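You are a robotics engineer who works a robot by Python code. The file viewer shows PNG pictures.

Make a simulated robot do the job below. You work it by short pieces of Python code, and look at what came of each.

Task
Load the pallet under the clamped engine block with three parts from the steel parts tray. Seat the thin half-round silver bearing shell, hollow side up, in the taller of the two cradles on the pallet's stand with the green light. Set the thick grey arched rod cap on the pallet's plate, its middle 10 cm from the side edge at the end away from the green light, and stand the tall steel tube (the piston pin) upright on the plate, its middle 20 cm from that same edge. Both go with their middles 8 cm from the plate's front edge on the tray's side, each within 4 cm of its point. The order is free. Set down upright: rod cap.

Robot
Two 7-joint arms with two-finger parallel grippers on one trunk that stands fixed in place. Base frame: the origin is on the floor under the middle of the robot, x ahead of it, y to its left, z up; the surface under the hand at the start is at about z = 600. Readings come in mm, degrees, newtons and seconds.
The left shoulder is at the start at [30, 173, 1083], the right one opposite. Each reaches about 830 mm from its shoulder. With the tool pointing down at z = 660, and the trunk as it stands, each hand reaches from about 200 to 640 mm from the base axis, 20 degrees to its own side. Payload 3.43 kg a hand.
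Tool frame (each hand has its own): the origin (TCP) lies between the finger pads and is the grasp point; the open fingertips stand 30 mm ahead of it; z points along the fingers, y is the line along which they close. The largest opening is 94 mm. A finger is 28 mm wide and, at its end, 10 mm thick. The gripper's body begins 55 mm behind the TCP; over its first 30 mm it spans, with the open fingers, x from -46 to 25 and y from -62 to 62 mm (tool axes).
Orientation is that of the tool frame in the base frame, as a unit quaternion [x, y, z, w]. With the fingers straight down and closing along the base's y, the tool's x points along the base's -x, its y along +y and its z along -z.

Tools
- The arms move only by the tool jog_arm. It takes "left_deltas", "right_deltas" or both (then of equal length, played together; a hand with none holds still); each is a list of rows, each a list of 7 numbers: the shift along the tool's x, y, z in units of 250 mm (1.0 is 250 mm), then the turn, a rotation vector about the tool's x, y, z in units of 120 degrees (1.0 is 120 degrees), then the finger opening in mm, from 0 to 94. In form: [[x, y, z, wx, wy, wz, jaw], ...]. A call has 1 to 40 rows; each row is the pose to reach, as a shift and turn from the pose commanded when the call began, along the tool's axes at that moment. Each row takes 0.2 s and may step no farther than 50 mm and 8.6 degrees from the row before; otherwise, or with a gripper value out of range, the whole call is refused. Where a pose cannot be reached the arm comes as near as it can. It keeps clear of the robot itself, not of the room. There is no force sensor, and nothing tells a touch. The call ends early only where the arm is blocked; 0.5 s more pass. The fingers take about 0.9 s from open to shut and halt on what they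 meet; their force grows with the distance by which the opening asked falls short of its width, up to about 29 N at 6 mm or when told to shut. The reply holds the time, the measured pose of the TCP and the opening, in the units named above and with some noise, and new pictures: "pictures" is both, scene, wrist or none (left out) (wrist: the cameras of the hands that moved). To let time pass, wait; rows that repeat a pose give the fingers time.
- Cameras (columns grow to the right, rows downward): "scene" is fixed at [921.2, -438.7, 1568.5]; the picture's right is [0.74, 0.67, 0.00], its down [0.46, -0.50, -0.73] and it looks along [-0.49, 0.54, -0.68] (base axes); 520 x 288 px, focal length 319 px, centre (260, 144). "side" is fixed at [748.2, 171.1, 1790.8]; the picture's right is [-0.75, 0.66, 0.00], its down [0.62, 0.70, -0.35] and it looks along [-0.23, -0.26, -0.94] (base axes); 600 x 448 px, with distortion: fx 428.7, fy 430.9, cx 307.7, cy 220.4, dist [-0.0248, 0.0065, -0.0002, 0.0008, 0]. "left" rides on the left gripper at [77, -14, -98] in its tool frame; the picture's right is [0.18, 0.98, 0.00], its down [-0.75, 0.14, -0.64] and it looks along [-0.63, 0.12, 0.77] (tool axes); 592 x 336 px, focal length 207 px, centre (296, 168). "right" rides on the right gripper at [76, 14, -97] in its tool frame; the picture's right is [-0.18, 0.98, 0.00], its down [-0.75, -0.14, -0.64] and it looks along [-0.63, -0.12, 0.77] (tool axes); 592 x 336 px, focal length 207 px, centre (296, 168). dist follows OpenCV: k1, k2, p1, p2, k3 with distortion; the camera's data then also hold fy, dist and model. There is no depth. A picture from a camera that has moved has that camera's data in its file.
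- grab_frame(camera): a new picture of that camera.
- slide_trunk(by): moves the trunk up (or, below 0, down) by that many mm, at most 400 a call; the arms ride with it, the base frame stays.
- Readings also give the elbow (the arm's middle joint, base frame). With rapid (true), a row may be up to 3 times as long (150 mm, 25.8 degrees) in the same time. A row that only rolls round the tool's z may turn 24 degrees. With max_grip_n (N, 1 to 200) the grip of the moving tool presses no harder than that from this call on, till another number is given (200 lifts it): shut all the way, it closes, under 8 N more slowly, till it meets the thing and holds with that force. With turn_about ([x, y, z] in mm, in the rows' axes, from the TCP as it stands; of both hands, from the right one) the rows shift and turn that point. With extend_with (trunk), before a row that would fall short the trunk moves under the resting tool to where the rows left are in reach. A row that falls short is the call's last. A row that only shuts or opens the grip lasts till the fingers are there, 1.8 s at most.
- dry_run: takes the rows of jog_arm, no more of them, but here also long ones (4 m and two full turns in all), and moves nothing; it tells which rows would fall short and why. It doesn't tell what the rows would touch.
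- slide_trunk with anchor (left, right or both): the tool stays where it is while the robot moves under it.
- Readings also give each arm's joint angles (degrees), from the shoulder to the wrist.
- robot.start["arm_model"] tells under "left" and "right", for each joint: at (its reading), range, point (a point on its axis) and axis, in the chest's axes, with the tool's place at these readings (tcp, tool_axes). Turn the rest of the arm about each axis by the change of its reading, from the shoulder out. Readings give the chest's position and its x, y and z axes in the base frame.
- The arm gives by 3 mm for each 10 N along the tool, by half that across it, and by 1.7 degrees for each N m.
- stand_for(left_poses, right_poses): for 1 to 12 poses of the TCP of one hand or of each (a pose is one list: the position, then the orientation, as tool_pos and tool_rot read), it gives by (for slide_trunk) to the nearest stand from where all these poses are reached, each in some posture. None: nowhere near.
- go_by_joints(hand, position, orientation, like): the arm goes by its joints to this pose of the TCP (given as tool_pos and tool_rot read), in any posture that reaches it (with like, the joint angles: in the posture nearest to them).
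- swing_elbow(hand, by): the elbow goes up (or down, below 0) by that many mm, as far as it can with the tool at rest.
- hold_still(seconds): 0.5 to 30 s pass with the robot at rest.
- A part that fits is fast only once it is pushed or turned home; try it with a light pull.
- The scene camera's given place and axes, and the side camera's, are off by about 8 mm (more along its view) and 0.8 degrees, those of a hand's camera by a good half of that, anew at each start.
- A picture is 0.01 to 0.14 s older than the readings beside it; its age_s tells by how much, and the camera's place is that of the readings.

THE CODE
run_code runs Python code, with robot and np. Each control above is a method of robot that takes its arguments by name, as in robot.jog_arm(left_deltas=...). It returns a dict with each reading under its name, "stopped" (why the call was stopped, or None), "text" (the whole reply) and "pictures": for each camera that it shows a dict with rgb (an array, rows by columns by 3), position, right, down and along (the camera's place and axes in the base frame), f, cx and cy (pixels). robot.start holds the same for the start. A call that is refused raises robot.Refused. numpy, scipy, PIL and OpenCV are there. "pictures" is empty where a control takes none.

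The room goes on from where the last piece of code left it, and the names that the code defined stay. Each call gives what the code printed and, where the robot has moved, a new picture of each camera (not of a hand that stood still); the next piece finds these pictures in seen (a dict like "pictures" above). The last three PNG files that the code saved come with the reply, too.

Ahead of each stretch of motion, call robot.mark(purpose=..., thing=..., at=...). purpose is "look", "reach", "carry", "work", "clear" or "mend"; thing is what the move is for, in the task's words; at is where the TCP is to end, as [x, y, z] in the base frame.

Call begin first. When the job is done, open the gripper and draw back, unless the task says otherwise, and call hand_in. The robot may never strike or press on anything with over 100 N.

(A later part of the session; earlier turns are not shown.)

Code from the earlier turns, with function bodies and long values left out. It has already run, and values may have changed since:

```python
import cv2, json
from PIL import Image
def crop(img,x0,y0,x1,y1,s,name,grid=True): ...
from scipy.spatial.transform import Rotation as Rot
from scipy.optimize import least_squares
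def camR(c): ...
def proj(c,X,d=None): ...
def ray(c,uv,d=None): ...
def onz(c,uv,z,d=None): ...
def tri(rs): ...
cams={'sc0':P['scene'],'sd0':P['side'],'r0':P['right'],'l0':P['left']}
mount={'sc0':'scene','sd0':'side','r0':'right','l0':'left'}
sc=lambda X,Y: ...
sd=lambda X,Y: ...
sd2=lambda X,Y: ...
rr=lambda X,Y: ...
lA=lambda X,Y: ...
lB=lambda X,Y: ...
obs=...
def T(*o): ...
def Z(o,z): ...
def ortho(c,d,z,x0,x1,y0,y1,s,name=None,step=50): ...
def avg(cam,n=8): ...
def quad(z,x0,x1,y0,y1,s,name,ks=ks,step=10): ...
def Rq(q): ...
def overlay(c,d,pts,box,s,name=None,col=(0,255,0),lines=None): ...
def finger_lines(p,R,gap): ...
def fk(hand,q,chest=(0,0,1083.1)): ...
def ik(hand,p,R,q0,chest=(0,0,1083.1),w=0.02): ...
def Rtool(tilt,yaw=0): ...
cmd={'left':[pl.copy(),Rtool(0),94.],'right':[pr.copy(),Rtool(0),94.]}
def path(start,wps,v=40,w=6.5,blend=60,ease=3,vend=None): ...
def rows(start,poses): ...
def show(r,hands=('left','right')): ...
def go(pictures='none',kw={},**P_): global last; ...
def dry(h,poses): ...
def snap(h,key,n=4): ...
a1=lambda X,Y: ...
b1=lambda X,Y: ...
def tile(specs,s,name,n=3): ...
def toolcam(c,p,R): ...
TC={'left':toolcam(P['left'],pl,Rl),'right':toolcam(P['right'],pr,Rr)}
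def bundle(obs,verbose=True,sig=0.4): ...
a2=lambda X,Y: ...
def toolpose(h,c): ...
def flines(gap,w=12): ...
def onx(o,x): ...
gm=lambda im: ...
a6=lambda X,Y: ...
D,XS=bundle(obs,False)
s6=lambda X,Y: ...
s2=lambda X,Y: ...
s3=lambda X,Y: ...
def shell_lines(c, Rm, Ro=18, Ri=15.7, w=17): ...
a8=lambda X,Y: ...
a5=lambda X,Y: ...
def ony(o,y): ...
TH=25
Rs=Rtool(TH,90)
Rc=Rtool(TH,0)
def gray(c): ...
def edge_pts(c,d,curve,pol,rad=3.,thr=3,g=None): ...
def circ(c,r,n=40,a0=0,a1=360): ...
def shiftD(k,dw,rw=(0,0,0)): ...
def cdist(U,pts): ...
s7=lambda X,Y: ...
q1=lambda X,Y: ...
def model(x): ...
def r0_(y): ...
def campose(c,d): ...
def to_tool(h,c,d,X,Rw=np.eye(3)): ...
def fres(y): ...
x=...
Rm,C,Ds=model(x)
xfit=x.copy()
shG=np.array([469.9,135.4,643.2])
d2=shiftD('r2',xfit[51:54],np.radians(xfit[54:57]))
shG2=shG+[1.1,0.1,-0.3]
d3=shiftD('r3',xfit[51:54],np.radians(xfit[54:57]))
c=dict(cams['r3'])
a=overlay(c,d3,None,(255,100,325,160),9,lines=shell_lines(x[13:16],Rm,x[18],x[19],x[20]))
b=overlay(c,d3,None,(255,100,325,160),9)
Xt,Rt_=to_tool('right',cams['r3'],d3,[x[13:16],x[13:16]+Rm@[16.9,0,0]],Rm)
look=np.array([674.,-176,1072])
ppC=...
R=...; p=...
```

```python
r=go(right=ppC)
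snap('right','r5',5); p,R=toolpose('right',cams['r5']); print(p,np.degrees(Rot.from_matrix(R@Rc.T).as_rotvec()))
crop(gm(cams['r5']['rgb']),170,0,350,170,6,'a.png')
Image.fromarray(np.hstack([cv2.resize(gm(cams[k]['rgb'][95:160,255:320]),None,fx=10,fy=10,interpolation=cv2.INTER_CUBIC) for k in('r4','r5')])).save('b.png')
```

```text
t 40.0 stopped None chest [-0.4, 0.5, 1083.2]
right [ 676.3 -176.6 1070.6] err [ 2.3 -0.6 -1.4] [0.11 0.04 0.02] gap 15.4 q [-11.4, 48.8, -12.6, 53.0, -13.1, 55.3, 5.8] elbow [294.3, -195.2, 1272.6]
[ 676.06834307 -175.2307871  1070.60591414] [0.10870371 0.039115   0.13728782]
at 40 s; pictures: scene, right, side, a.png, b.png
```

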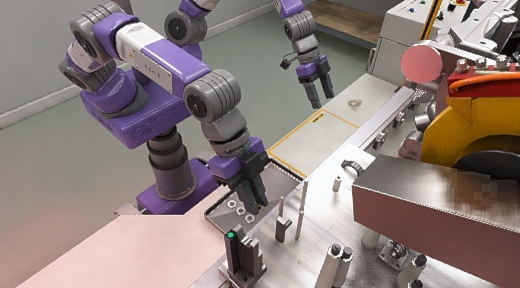

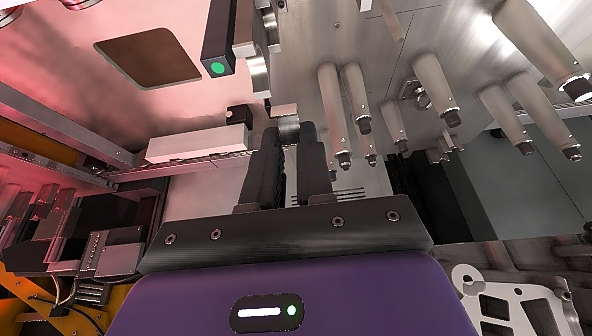

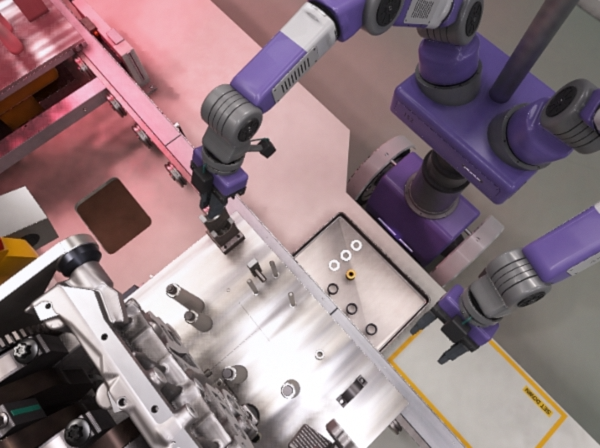

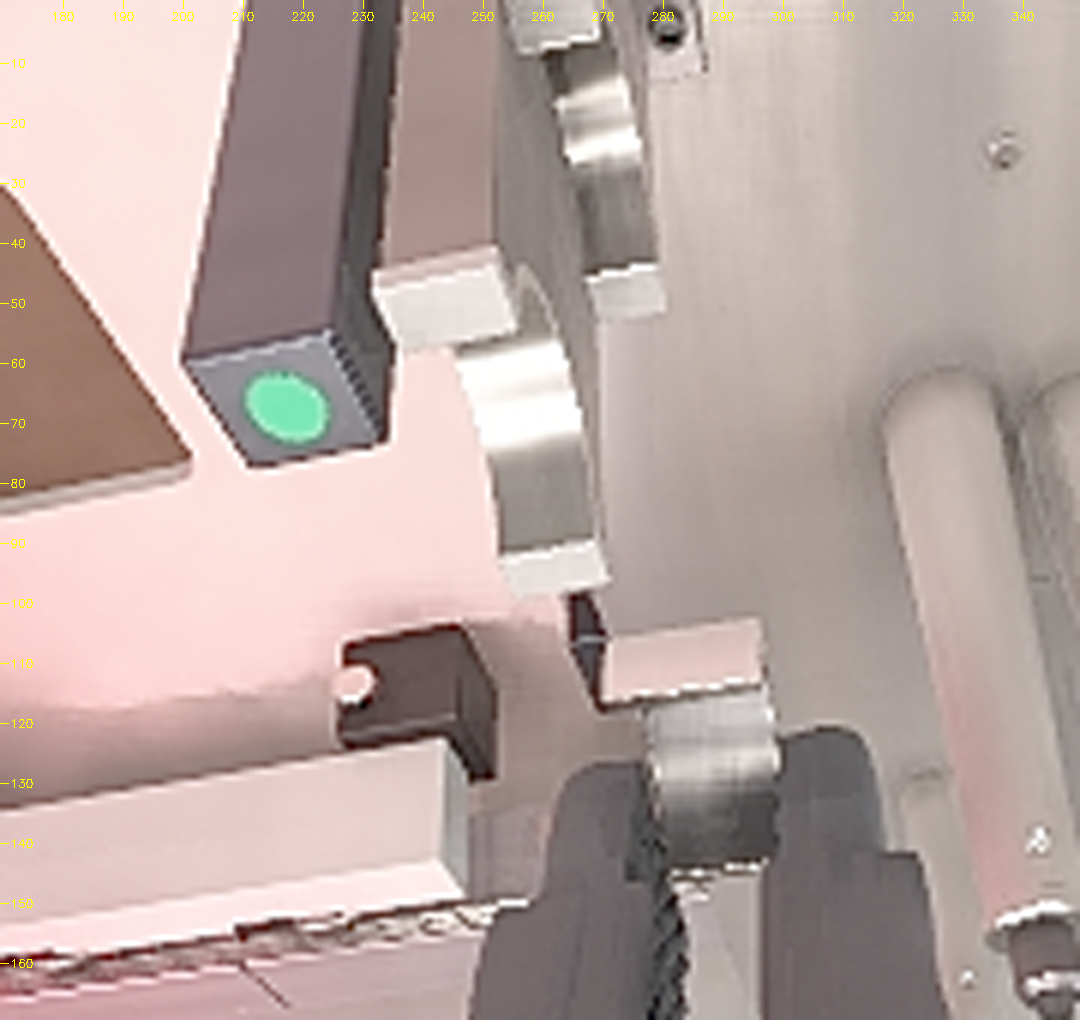

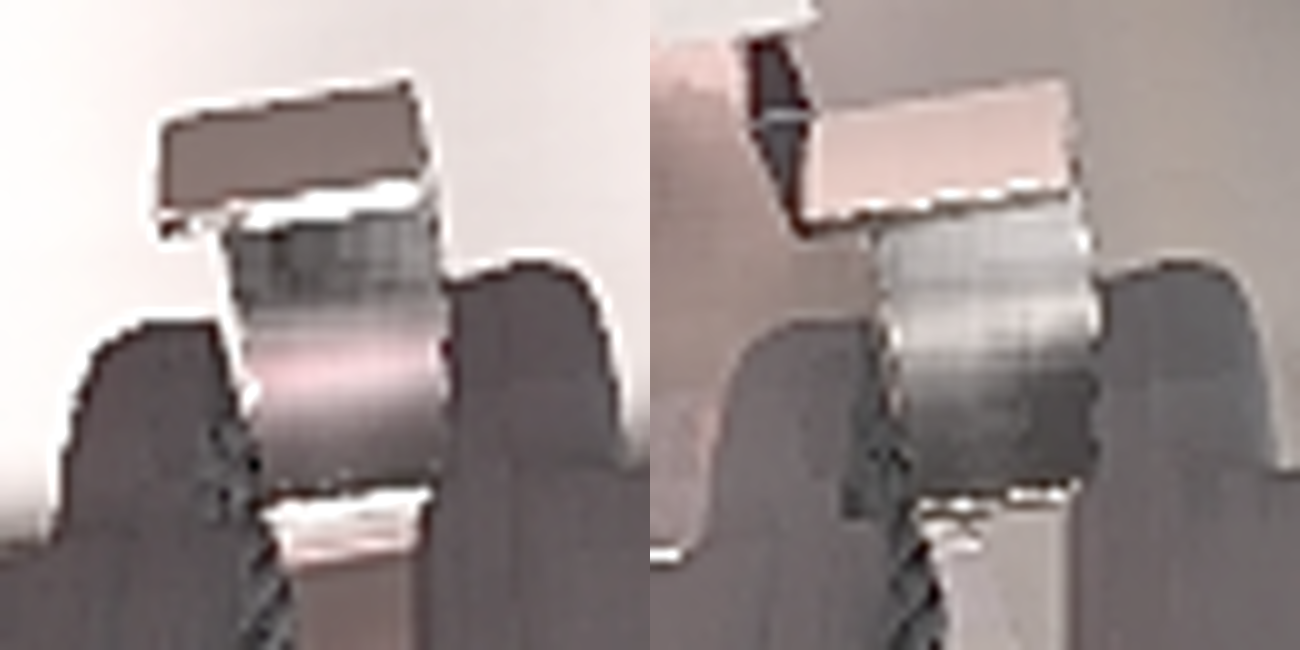

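```python
crop(cams['r5']['rgb'],195,35,280,105,14,'a.png')
cams['sc5']=avg('scene',5); mount['sc5']='scene'
crop(cams['sc5']['rgb'],215,170,285,265,11,'b.png')
```

```text
at 40 s; pictures: a.png, b.png
```

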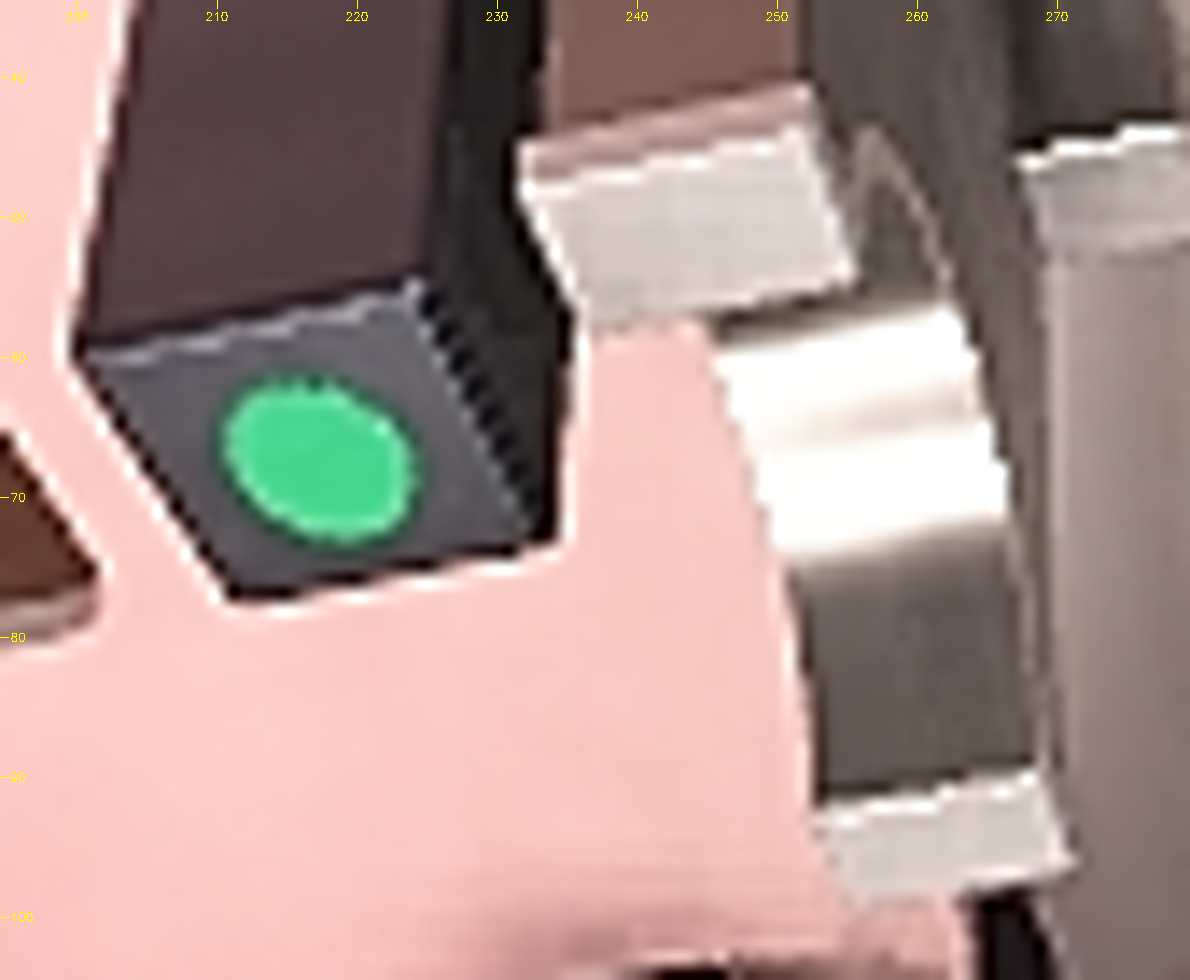

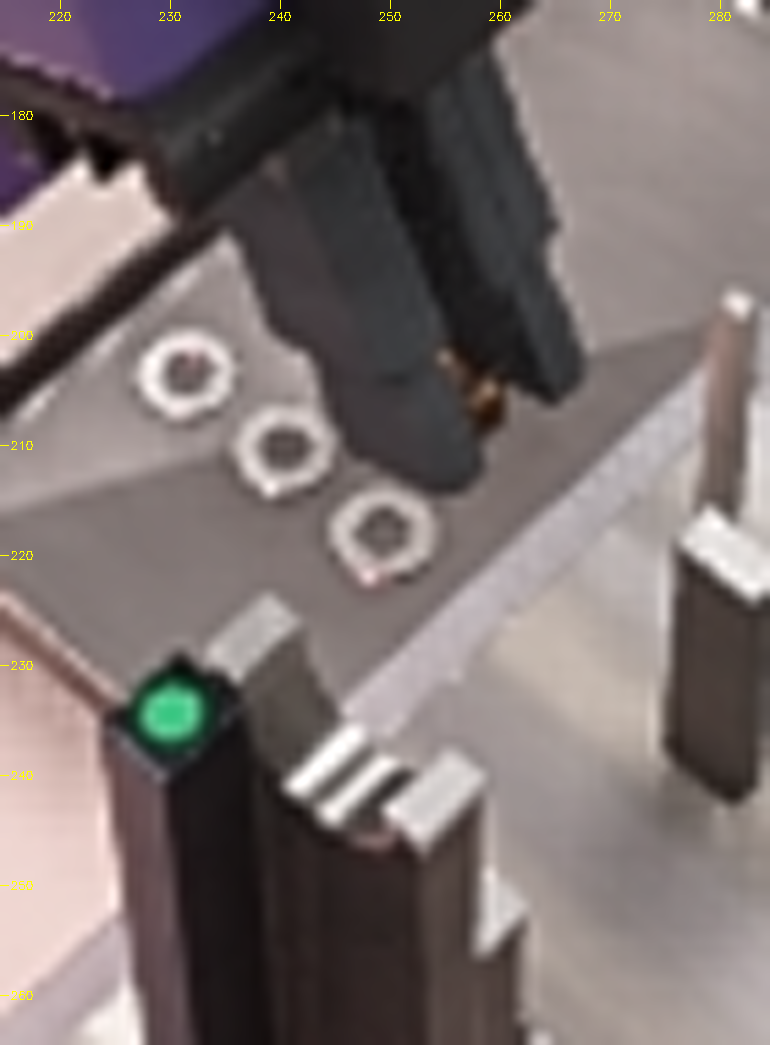

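```python
q5=lambda X,Y:(195+X/14,35+Y/14)
# (horn -1 near/+1 far, outer?, side -1 = -y / +1 = +y, pixel)
cr5=[(-1,1,-1,q5(520,188)),(-1,1,1,q5(806,130)),(-1,0,-1,q5(583,330)),(-1,0,1,q5(860,277)),(1,0,-1,q5(815,812)),(1,0,1,q5(1040,770)),(1,1,-1,q5(850,905)),(1,1,1,q5(1078,865))]
for z in(969,971.5,974): 
    Q=np.array([Z(('r5',c_[3]),z)[:2] for c_ in cr5]); print(z,Q.tolist(),'inner dia',(Q[4:6,0].mean()-Q[2:4,0].mean()).round(2),'horn sep',(Q[4:,0].mean()-Q[:4,0].mean()).round(2),'c',Q.mean(0).round(1))
for z in(976,979): print(z,[Z(('r5',q5(*u)),z)[:2] for u in((72,358),(420,283),(560,542),(228,603),(318,462))])
print('holeB',Z(('r5',(170+668/6,28/6)),828),XS['holeB'],XS['green'])
print(T(('r5',q5(318,462)),rr(90,902)))
print(T(('r5',q5(318,462)),obs['green'][0],obs['green'][1],obs['green'][3]))
# shell in the hand, from r4
q4=lambda X,Y:(255+(X-650)/10,95+Y/10)
shp=[(-1,-1,1,q4(811,212)),(-1,1,1,q4(1074,172)),(1,-1,0,q4(915,505)),(-1,-1,0,q4(818,238))]
prior=Xt[0]; R0=Rt_.copy(); Ro,Ri,W=xfit[18:21]
def sres(y):
    Rm_=R0@Rot.from_rotvec(np.radians(y[3:])).as_matrix(); c_=y[:3]
    r=[(proj(TC['right'],Rm_@[l*(Ro if o else Ri),s*W/2,0]+c_,D['right'])[0]-uv)/.35 for l,s,o,uv in shp]
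    limb=Rm_@[16.9,0,-2]+c_
    return np.r_[np.concatenate(r),limb[1]/.2,(c_-prior)/[.5,3,.5],y[3:]/[1,1,5]]
o=least_squares(sres,np.r_[prior,0,0,0]); print(o.x.round(2),o.fun.round(1))
shT=o.x[:3]; shRT=R0@Rot.from_rotvec(np.radians(o.x[3:])).as_matrix()
print('shell axes in base at Rc',(Rc@shRT).round(3),'centre offset',(Rc@shT).round(2))
t=dict(TC['right']); t['rgb']=gm(cams['r4']['rgb']); a=overlay(t,D['right'],None,(255,95,320,160),10,lines=shell_lines(shT,shRT,Ro,Ri,W))
t['rgb']=gm(cams['r5']['rgb']); b=overlay(t,D['right'],None,(255,95,320,160),10,lines=shell_lines(shT,shRT,Ro,Ri,W)); Image.fromarray(np.hstack([a,b])).save('a.png')
```

```text
969 [[659.6, -213.3], [659.7, -196.2], [668.8, -213.4], [669.0, -196.1], [708.7, -213.0], [708.6, -196.1], [718.2, -213.6], [718.3, -195.8]] inner dia 39.75 horn sep 49.17 c [ 688.9 -204.7]
971.5 [[658.0, -212.4], [658.1, -195.6], [667.1, -212.6], [667.3, -195.5], [706.4, -212.1], [706.3, -195.5], [715.7, -212.7], [715.8, -195.3]] inner dia 39.15 horn sep 48.42 c [ 686.8 -204. ]
974 [[656.4, -211.5], [656.5, -195.0], [665.4, -211.7], [665.6, -195.0], [704.0, -211.3], [703.9, -194.9], [713.2, -211.9], [713.3, -194.7]] inner dia 38.45 horn sep 47.63 c [ 684.8 -203.3]
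976 [array([ 659.5, -239.9]), array([ 659.3, -218.7]), array([ 677.3, -218.3]), array([ 677.1, -240.2]), array([ 668.8, -229.8])]
979 [array([ 657.5, -238.3]), array([ 657.3, -217.5]), array([ 675. , -217.2]), array([ 674.7, -238.6]), array([ 666.6, -228.4])]
holeB [ 707.4 -176.1  828. ] [ 707.46306934 -177.71615495  828.17138761] [ 667.43271884 -227.99584974  980.41549963]
(array([ 664.7, -227.5,  982.7]), [0.8, 0.8])
(array([ 667.3, -227.9,  979.8]), [1.0, 0.1, 0.1, 1.0])
[12.94  0.72 17.96 -0.57 -0.8  -2.2 ] [ 0.5  0.2 -1.4  0.5 -0.1 -0.6  0.9 -0.4  0.1 -0.2 -0.1 -0.8 -0.6 -0.8 -0.4]
shell axes in base at Rc [[ 0.999  0.04  -0.007]
 [-0.04   0.999  0.013]
 [ 0.008 -0.013  1.   ]] centre offset [ -4.14   0.72 -21.75]
at 40 s; pictures: a.png
```

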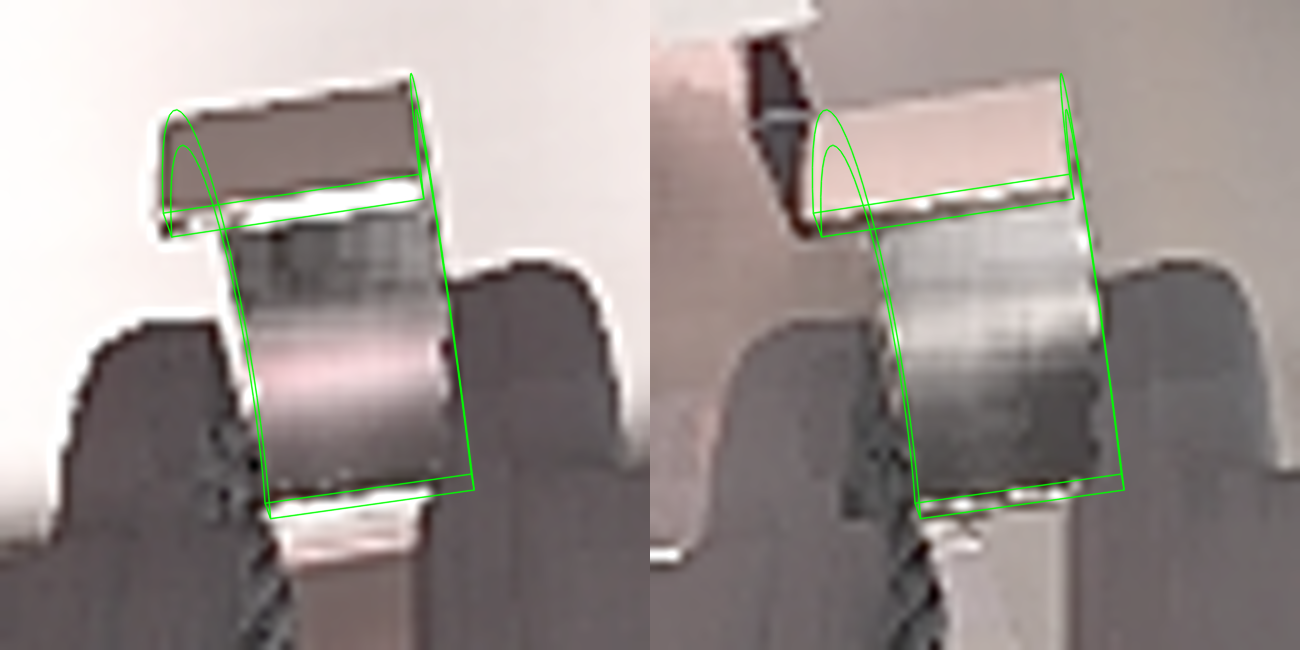

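```python
Rc2=Rtool(TH,2.2)
cc=np.array([685.3,-203.5,973.5]); off=Rc2@shT
offs=toolpose('right',cams['r5'])[0]-cmd['right'][0]; print(offs)
mid=cc+[0,0,27]-off-offs*[.6,.6,0]
r=go(right=path(cmd['right'],[(mid+[0,0,14],Rc2,0),(mid,Rc2,0)],v=18,ease=2,blend=10))
snap('right','r6',5); p,R=toolpose('right',cams['r6']); print(p,np.degrees(Rot.from_matrix(R@Rc2.T).as_rotvec()),'shell at',p+R@shT)
def cradle_lines(c,Rin=19.25,Rout=28.4,w=16.8):
    a=np.linspace(0,np.pi,30); L=[]
    for s in(-1,1):
        L.append(np.array([[s*Rin,-w/2,0],[s*Rout,-w/2,0],[s*Rout,w/2,0],[s*Rin,w/2,0],[s*Rin,-w/2,0]])+c)
        L.append(np.c_[Rin*np.cos(a),0*a+s*w/2,-Rin*np.sin(a)]+c)
    return L
c=dict(cams['r6']); overlay(c,D['right'],None,(215,40,325,150),9,'b.png',lines=cradle_lines(cc))
crop(cams['r6']['rgb'],220,45,305,115,14,'a.png')
```

```text
[ 2.06834307  0.7692129  -1.39408586]
t 41.5 stopped None chest [-0.5, 0.3, 1083.2]
right [ 690.5 -203.8 1021.9] err [ 2.3  0.7 -0.3] [-0.09  0.15 -0.22] gap 15.4 q [-5.8, 52.8, -10.8, 51.9, -12.0, 51.0, 0.3] elbow [306.1, -209.5, 1250.4]
[ 690.47913789 -204.92543294 1022.69108915] [-0.06716132  0.11836145 -0.20164327] shell at [ 686.2748997  -204.37654519 1000.9538657 ]
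at 42 s; pictures: scene, right, side, b.png, a.png
```

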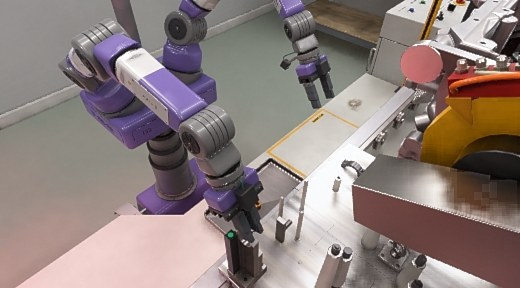

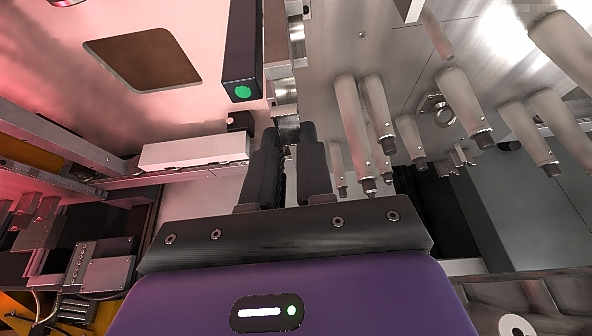

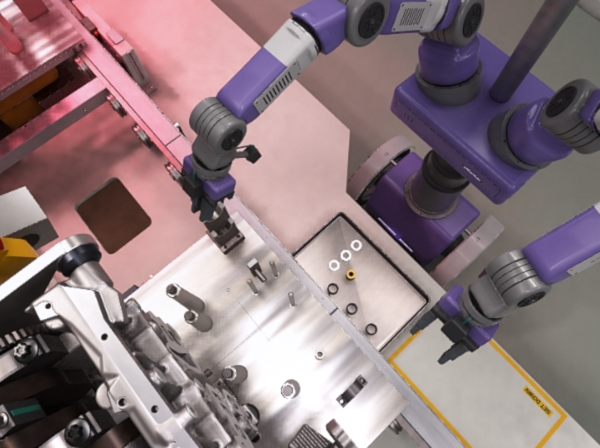

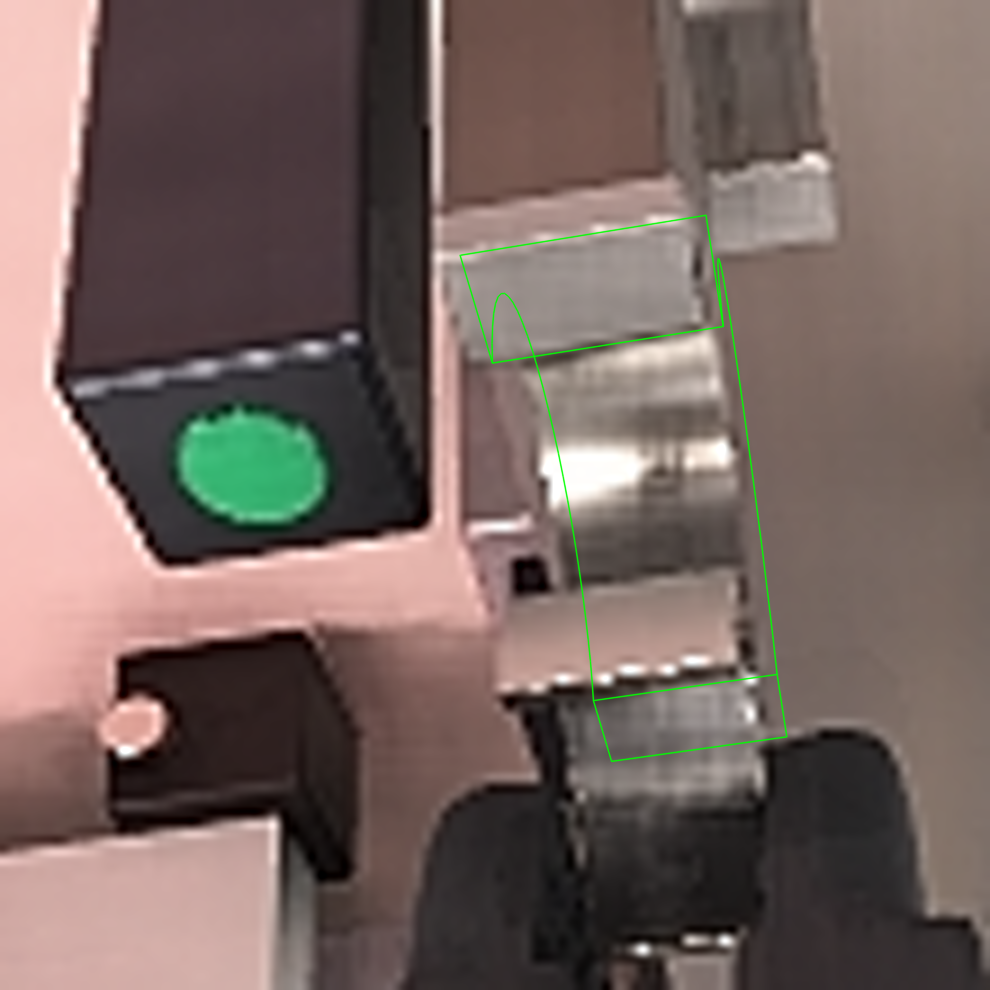

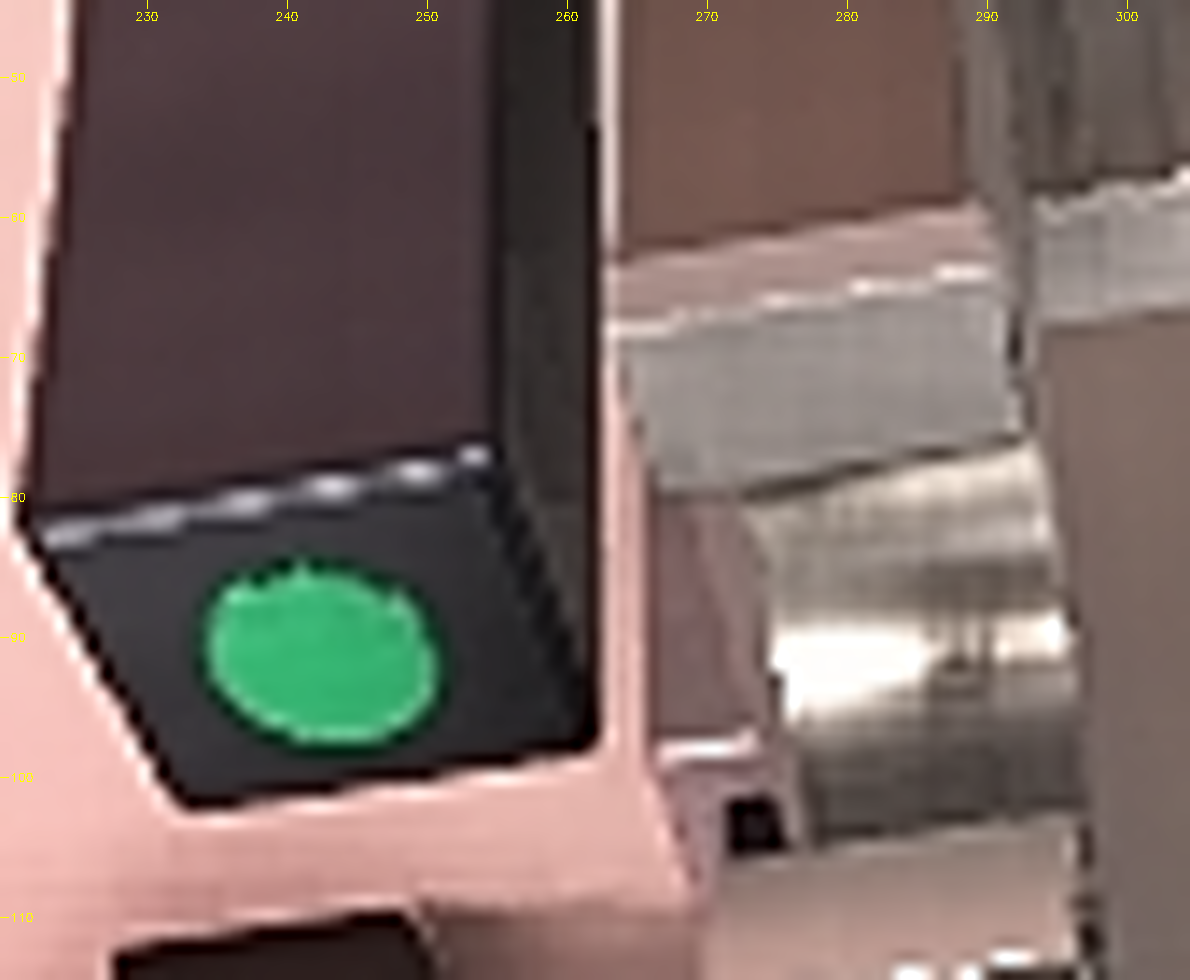

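```python
crop(gm(cams['r5']['rgb']),250,0,500,180,4.6,'a.png') if False else None
crop(gm(cams['r5']['rgb']),250,0,480,180,5,'a.png')
crop(gm(cams['r6']['rgb']),270,0,500,200,5,'b.png')
tile([('sd0',(186,298),26),('sc0',(335,250),26),('sd0',(228,372),26),('sd0',(212,216),26),('sc0',(245,238),26),('sc0',(305,245),26)],8,'c.png')
```

```text
at 42 s; pictures: b.png, t.png, c.png
```

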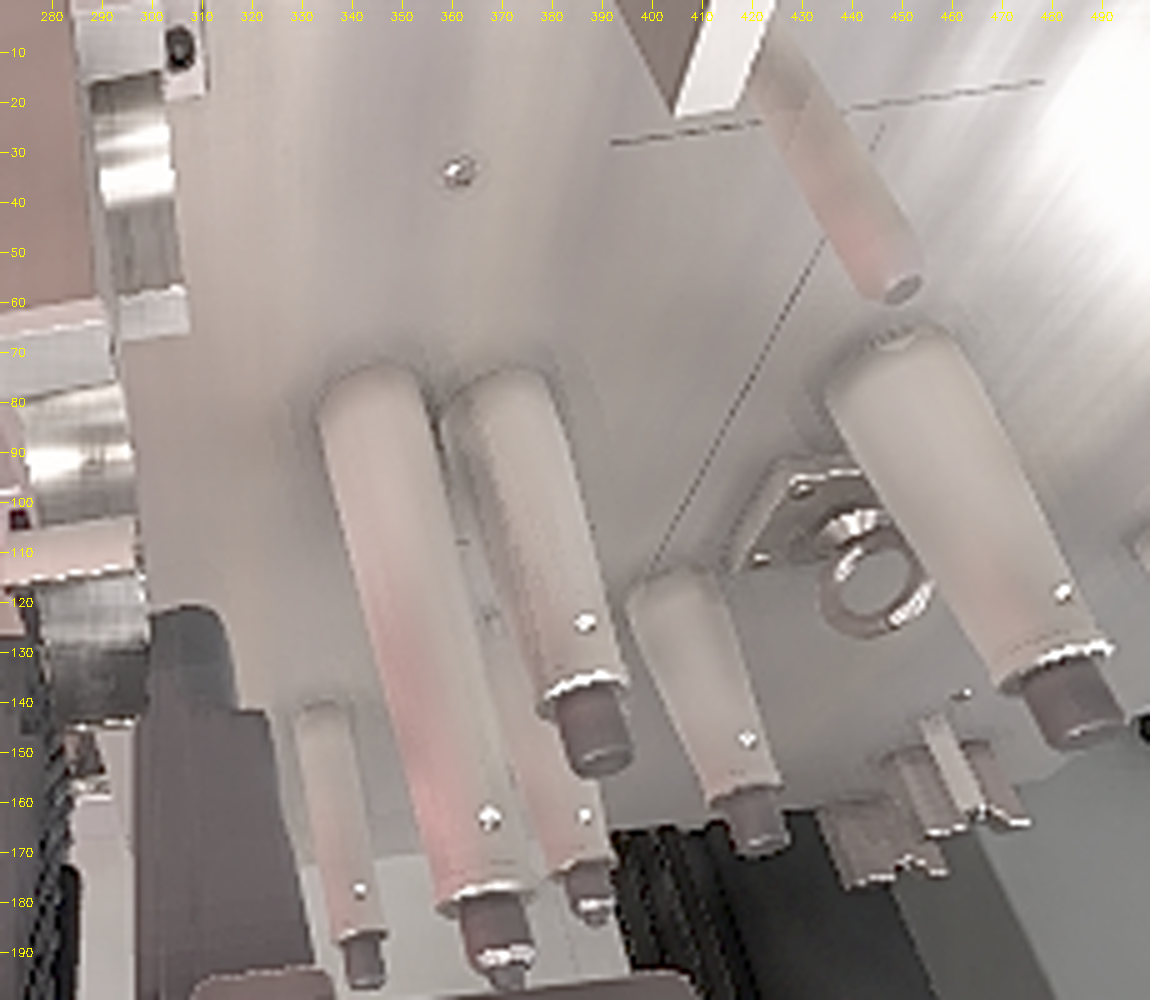

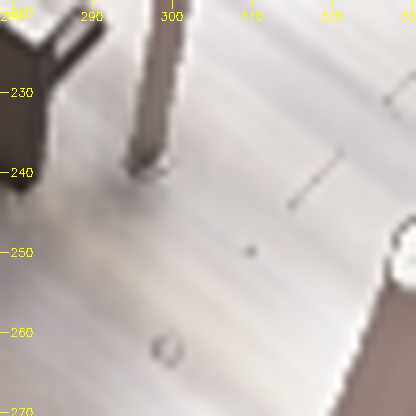

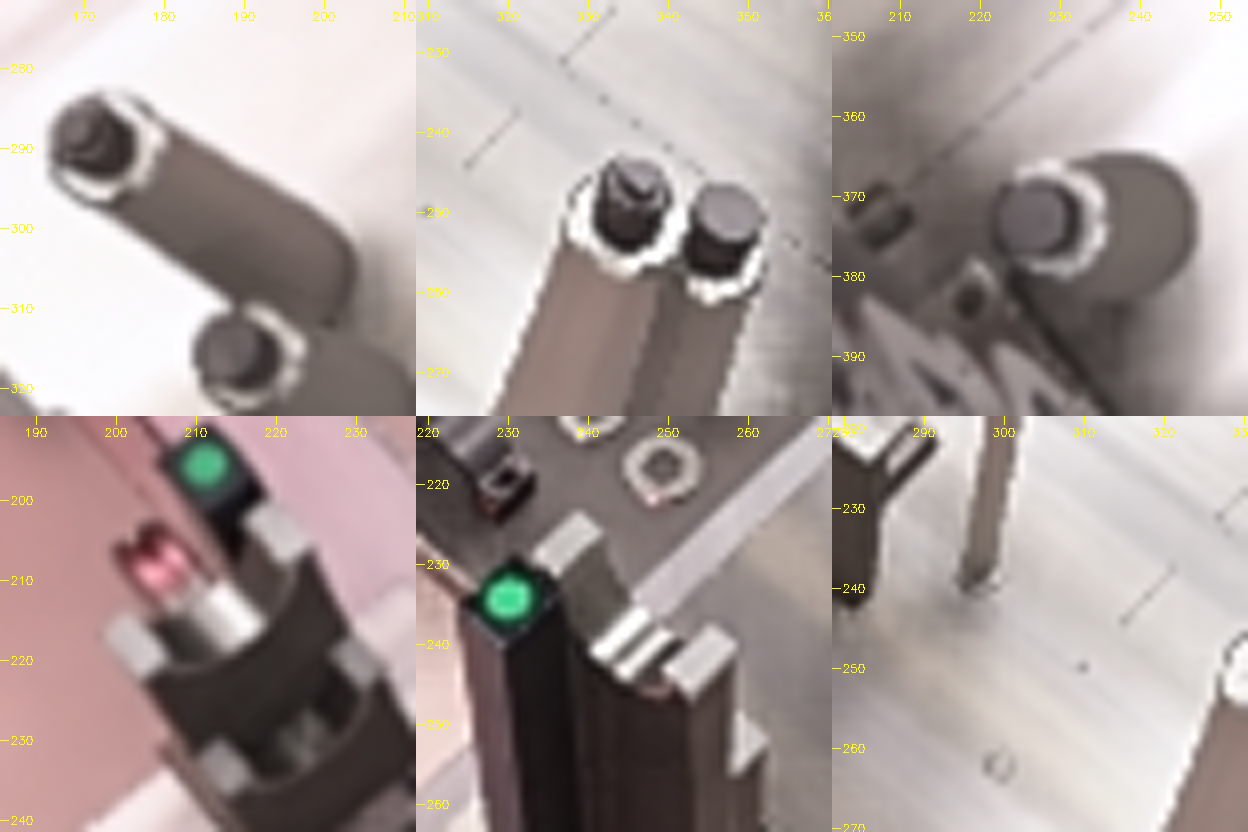

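```python
crop(gm(cams['r5']['rgb']),250,0,480,180,5,'a.png')
crop(gm(cams['sd0']['rgb']),215,250,305,320,12,'b.png')
```

```text
at 42 s; pictures: a.png, b.png
```

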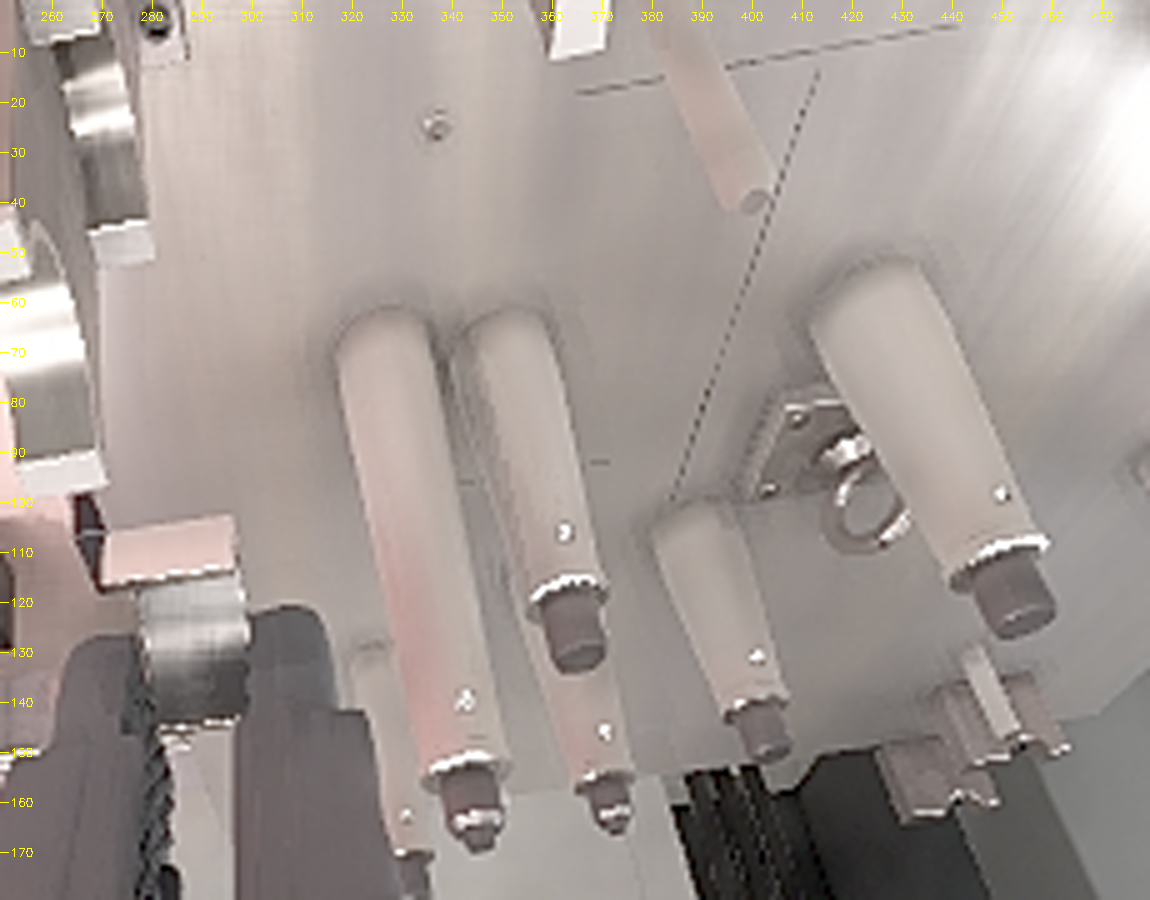

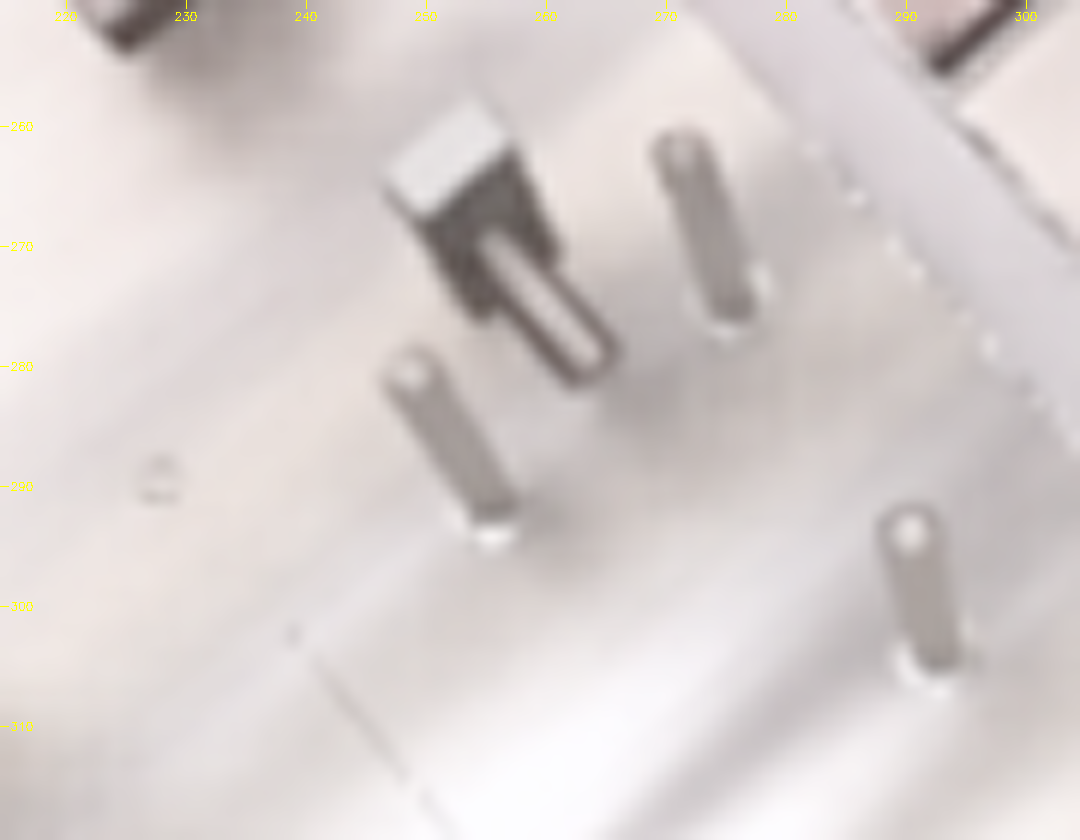

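```python
f5=lambda X,Y:('r5',(250+X/5,Y/5)); f6=lambda X,Y:('r6',(270+X/5,Y/5)); q6=lambda X,Y:(220+X/14,45+Y/14)
cr6=[(-1,1,-1,q6(612,333)),(-1,1,1,q6(994,268)),(-1,0,-1,q6(652,503)),(-1,0,1,q6(1030,437))]
ob={k:list(obs[k]) for k in('green','brass','w1','w2','w3','tape','plFL','blocktop','holeA','holeB','seam1')}
for k in ob: ob[k]=[o for o in ob[k] if o[0] in('sc0','sd0','l0','r0','l4')]
ob['green']+=[('r5',q5(318,462)),('r6',q6(322,657))]
ob['holeB']+=[f5(158,27),f6(180,48)]
ob['mark']=[f5(436,126),f6(459,172),('sd0',(215+160/12,290.)),('sc0',(279+167/8,219+350/8))]
ob['pinB']=[f5(755,201),f6(903,288),('sd0',(215+413/12,250+373/12)),sc(668,430)]
ob['p2']=[f5(580,656),f6(603,761),('sd0',(160+235/8,272+353/8)),('sc0',(309+310/8,250.))]
ob['p3']=[f5(1028,620),f6(1093,733),('sd0',(202+201/8,346+218/8))]
ob['scr1']=[f5(577,94),f6(611,144),('sd0',(215+293/12,250+633/12)),('sc0',(279+251/8,219+251/8))]
ob['lowB']=[f5(122,244),f6(152,312),('sd0',(186+228/8,190+350/8))]
for i,(u5,u6) in enumerate(zip(((72,358),(420,283),(560,542),(228,603)),((20,535),(492,455),(603,750),(183,812)))): ob['pc%d'%i]=[('r5',q5(*u5)),('r6',q6(*u6))]
hor=[('sd0',-1,(186+277/8,190+114/8)),('sd0',1,(186+136/8,190+231/8)),('sc0',-1,(219+151/8,212+129/8)),('sc0',1,(219+286/8,212+244/8)),('l0',-1,lA(185,431)[1]),('l0',1,lA(272,548)[1])]
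cs=['sc0','sd0','l0','r0','l4','r5','r6']; kk=list(ob)
X0=np.array([T(*ob[k])[0] for k in kk]); n0=7+6*len(cs)
def DD(x): return {c:shiftD(c,x[7+6*i:10+6*i],np.radians(x[10+6*i:13+6*i])) for i,c in enumerate(cs)}
def rs(x):
    d=DD(x); r=[]; Rz=Rot.from_euler('z',x[3],degrees=True).as_matrix()
    for k,X in zip(kk,x[n0:].reshape(-1,3)):
        for c,uv in ob[k]: r.append((proj(cams[c],X,d[c])[0]-uv)/.35)
    for c,L in(('r5',cr5),('r6',cr6)):
        for l,o_,s,uv in L: r.append((proj(cams[c],Rz@[l*(x[5] if o_ else x[4]),s*x[6]/2,0]+x[:3],d[c])[0]-uv)/.3)
    for c,l,uv in hor: r.append((proj(cams[c],Rz@[l*(x[4]+x[5])/2,0,0]+x[:3],d[c])[0]-uv)/.35)
    for i,c in enumerate(cs): r.append(x[7+6*i:13+6*i]/(np.array([5,5,5,.5,.5,.5]) if i<2 else np.array([2.5,2.5,2.5,.3,.3,.3])))
    r.append((x[37:43]-x[43:49])/[1.2,1.2,1.2,.2,.2,.2])
    return np.concatenate(r)
xi=np.r_[cc,0,19.25,28.4,16.8,np.zeros(6*len(cs)),X0.ravel()]
o=least_squares(lambda y:rs(xi+y),np.zeros(len(xi))+.01,loss='soft_l1',f_scale=1.5); xc=xi+o.x
print(xc[:7].round(2)); print(xc[7:n0].reshape(-1,6).round(2)); print('rms',np.sqrt((o.fun**2).mean()),'mark',xc[n0:].reshape(-1,3)[kk.index('mark')].round(1))
cov=np.linalg.inv(o.jac.T@o.jac); J=np.zeros((3,len(xi))); J[:,:3]=np.eye(3); J[:,43:46]=-np.eye(3); print('sd',np.sqrt(np.diag(J@cov@J.T)))
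ct,cRt=to_tool('right',cams['r6'],DD(xc)['r6'],xc[:3],Rot.from_euler('z',xc[3],degrees=True).as_matrix())
p,R=toolpose('right',cams['r6']); cc2=p+R@ct[0]; print('cradle in reading frame',cc2.round(2),'shell',(p+R@shT).round(2),'rel rot',np.degrees(Rot.from_matrix(cRt.T@shRT).as_rotvec()).round(1))
```

```text
[ 686.12 -204.12  972.71    0.15   19.37   28.45   17.06]
[[-0.48 -0.16  1.01 -0.09  0.09 -0.12]
 [-2.05 -1.97  1.8   0.11 -0.06 -0.04]
 [-0.5  -0.35  1.04  0.03  0.01 -0.16]
 [-0.14  0.2  -1.56 -0.07  0.02  0.09]
 [-0.07 -0.18 -0.24 -0.01  0.    0.  ]
 [ 0.63  0.13  0.29 -0.2   0.15 -0.02]
 [ 0.71  0.74 -0.31  0.03  0.09  0.04]]
rms 0.5772806088633606 mark [ 764.8 -100.2  800.4]
sd [1.05899305 0.56770319 1.01311704]
cradle in reading frame [ 685.57 -205.    973.2 ] shell [ 686.27 -204.38 1000.95] rel rot [-0.8 -0.2 -0.4]
at 42 s; pictures: none, as the robot has not moved
```

```python
fin=cmd['right'][0]+[-0.5,-0.5,-22.8]
r=go(right=path(cmd['right'],[(fin,Rc2,0)],v=8,ease=2))
snap('right','r7',5); p,R=toolpose('right',cams['r7']); print(p,np.degrees(Rot.from_matrix(R@Rc2.T).as_rotvec()),'shell rel cradle',(p+R@shT-cc2).round(2))
c=dict(cams['r7']); c['rgb']=gm(c['rgb']); a=overlay(c,D['right'],None,(250,80,320,165),9,lines=cradle_lines(cc2,19.37,28.45,17.06)+shell_lines(p+R@shT,R@shRT,Ro,Ri,W))
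b=overlay(c,D['right'],None,(250,80,320,165),9); Image.fromarray(np.hstack([a,b])).save('a.png')
crop(cams['r7']['rgb'],215,75,315,150,12,'b.png')
```

```text
t 42.9 stopped None chest [-0.8, 0.5, 1083.2]
right [ 688.8 -204.7  999.8] err [1.1 0.3 0.4] [-0.06  0.15 -0.33] gap 15.4 q [-5.3, 53.5, -11.0, 54.6, -12.1, 47.5, 0.5] elbow [309.6, -211.0, 1244.2]
[ 689.07942136 -203.05644518 1000.0790956 ] [-0.00548098  0.11899865 -0.19706502] shell rel cradle [-0.69  2.52  5.14]
at 43 s; pictures: scene, right, side, a.png, b.png
```

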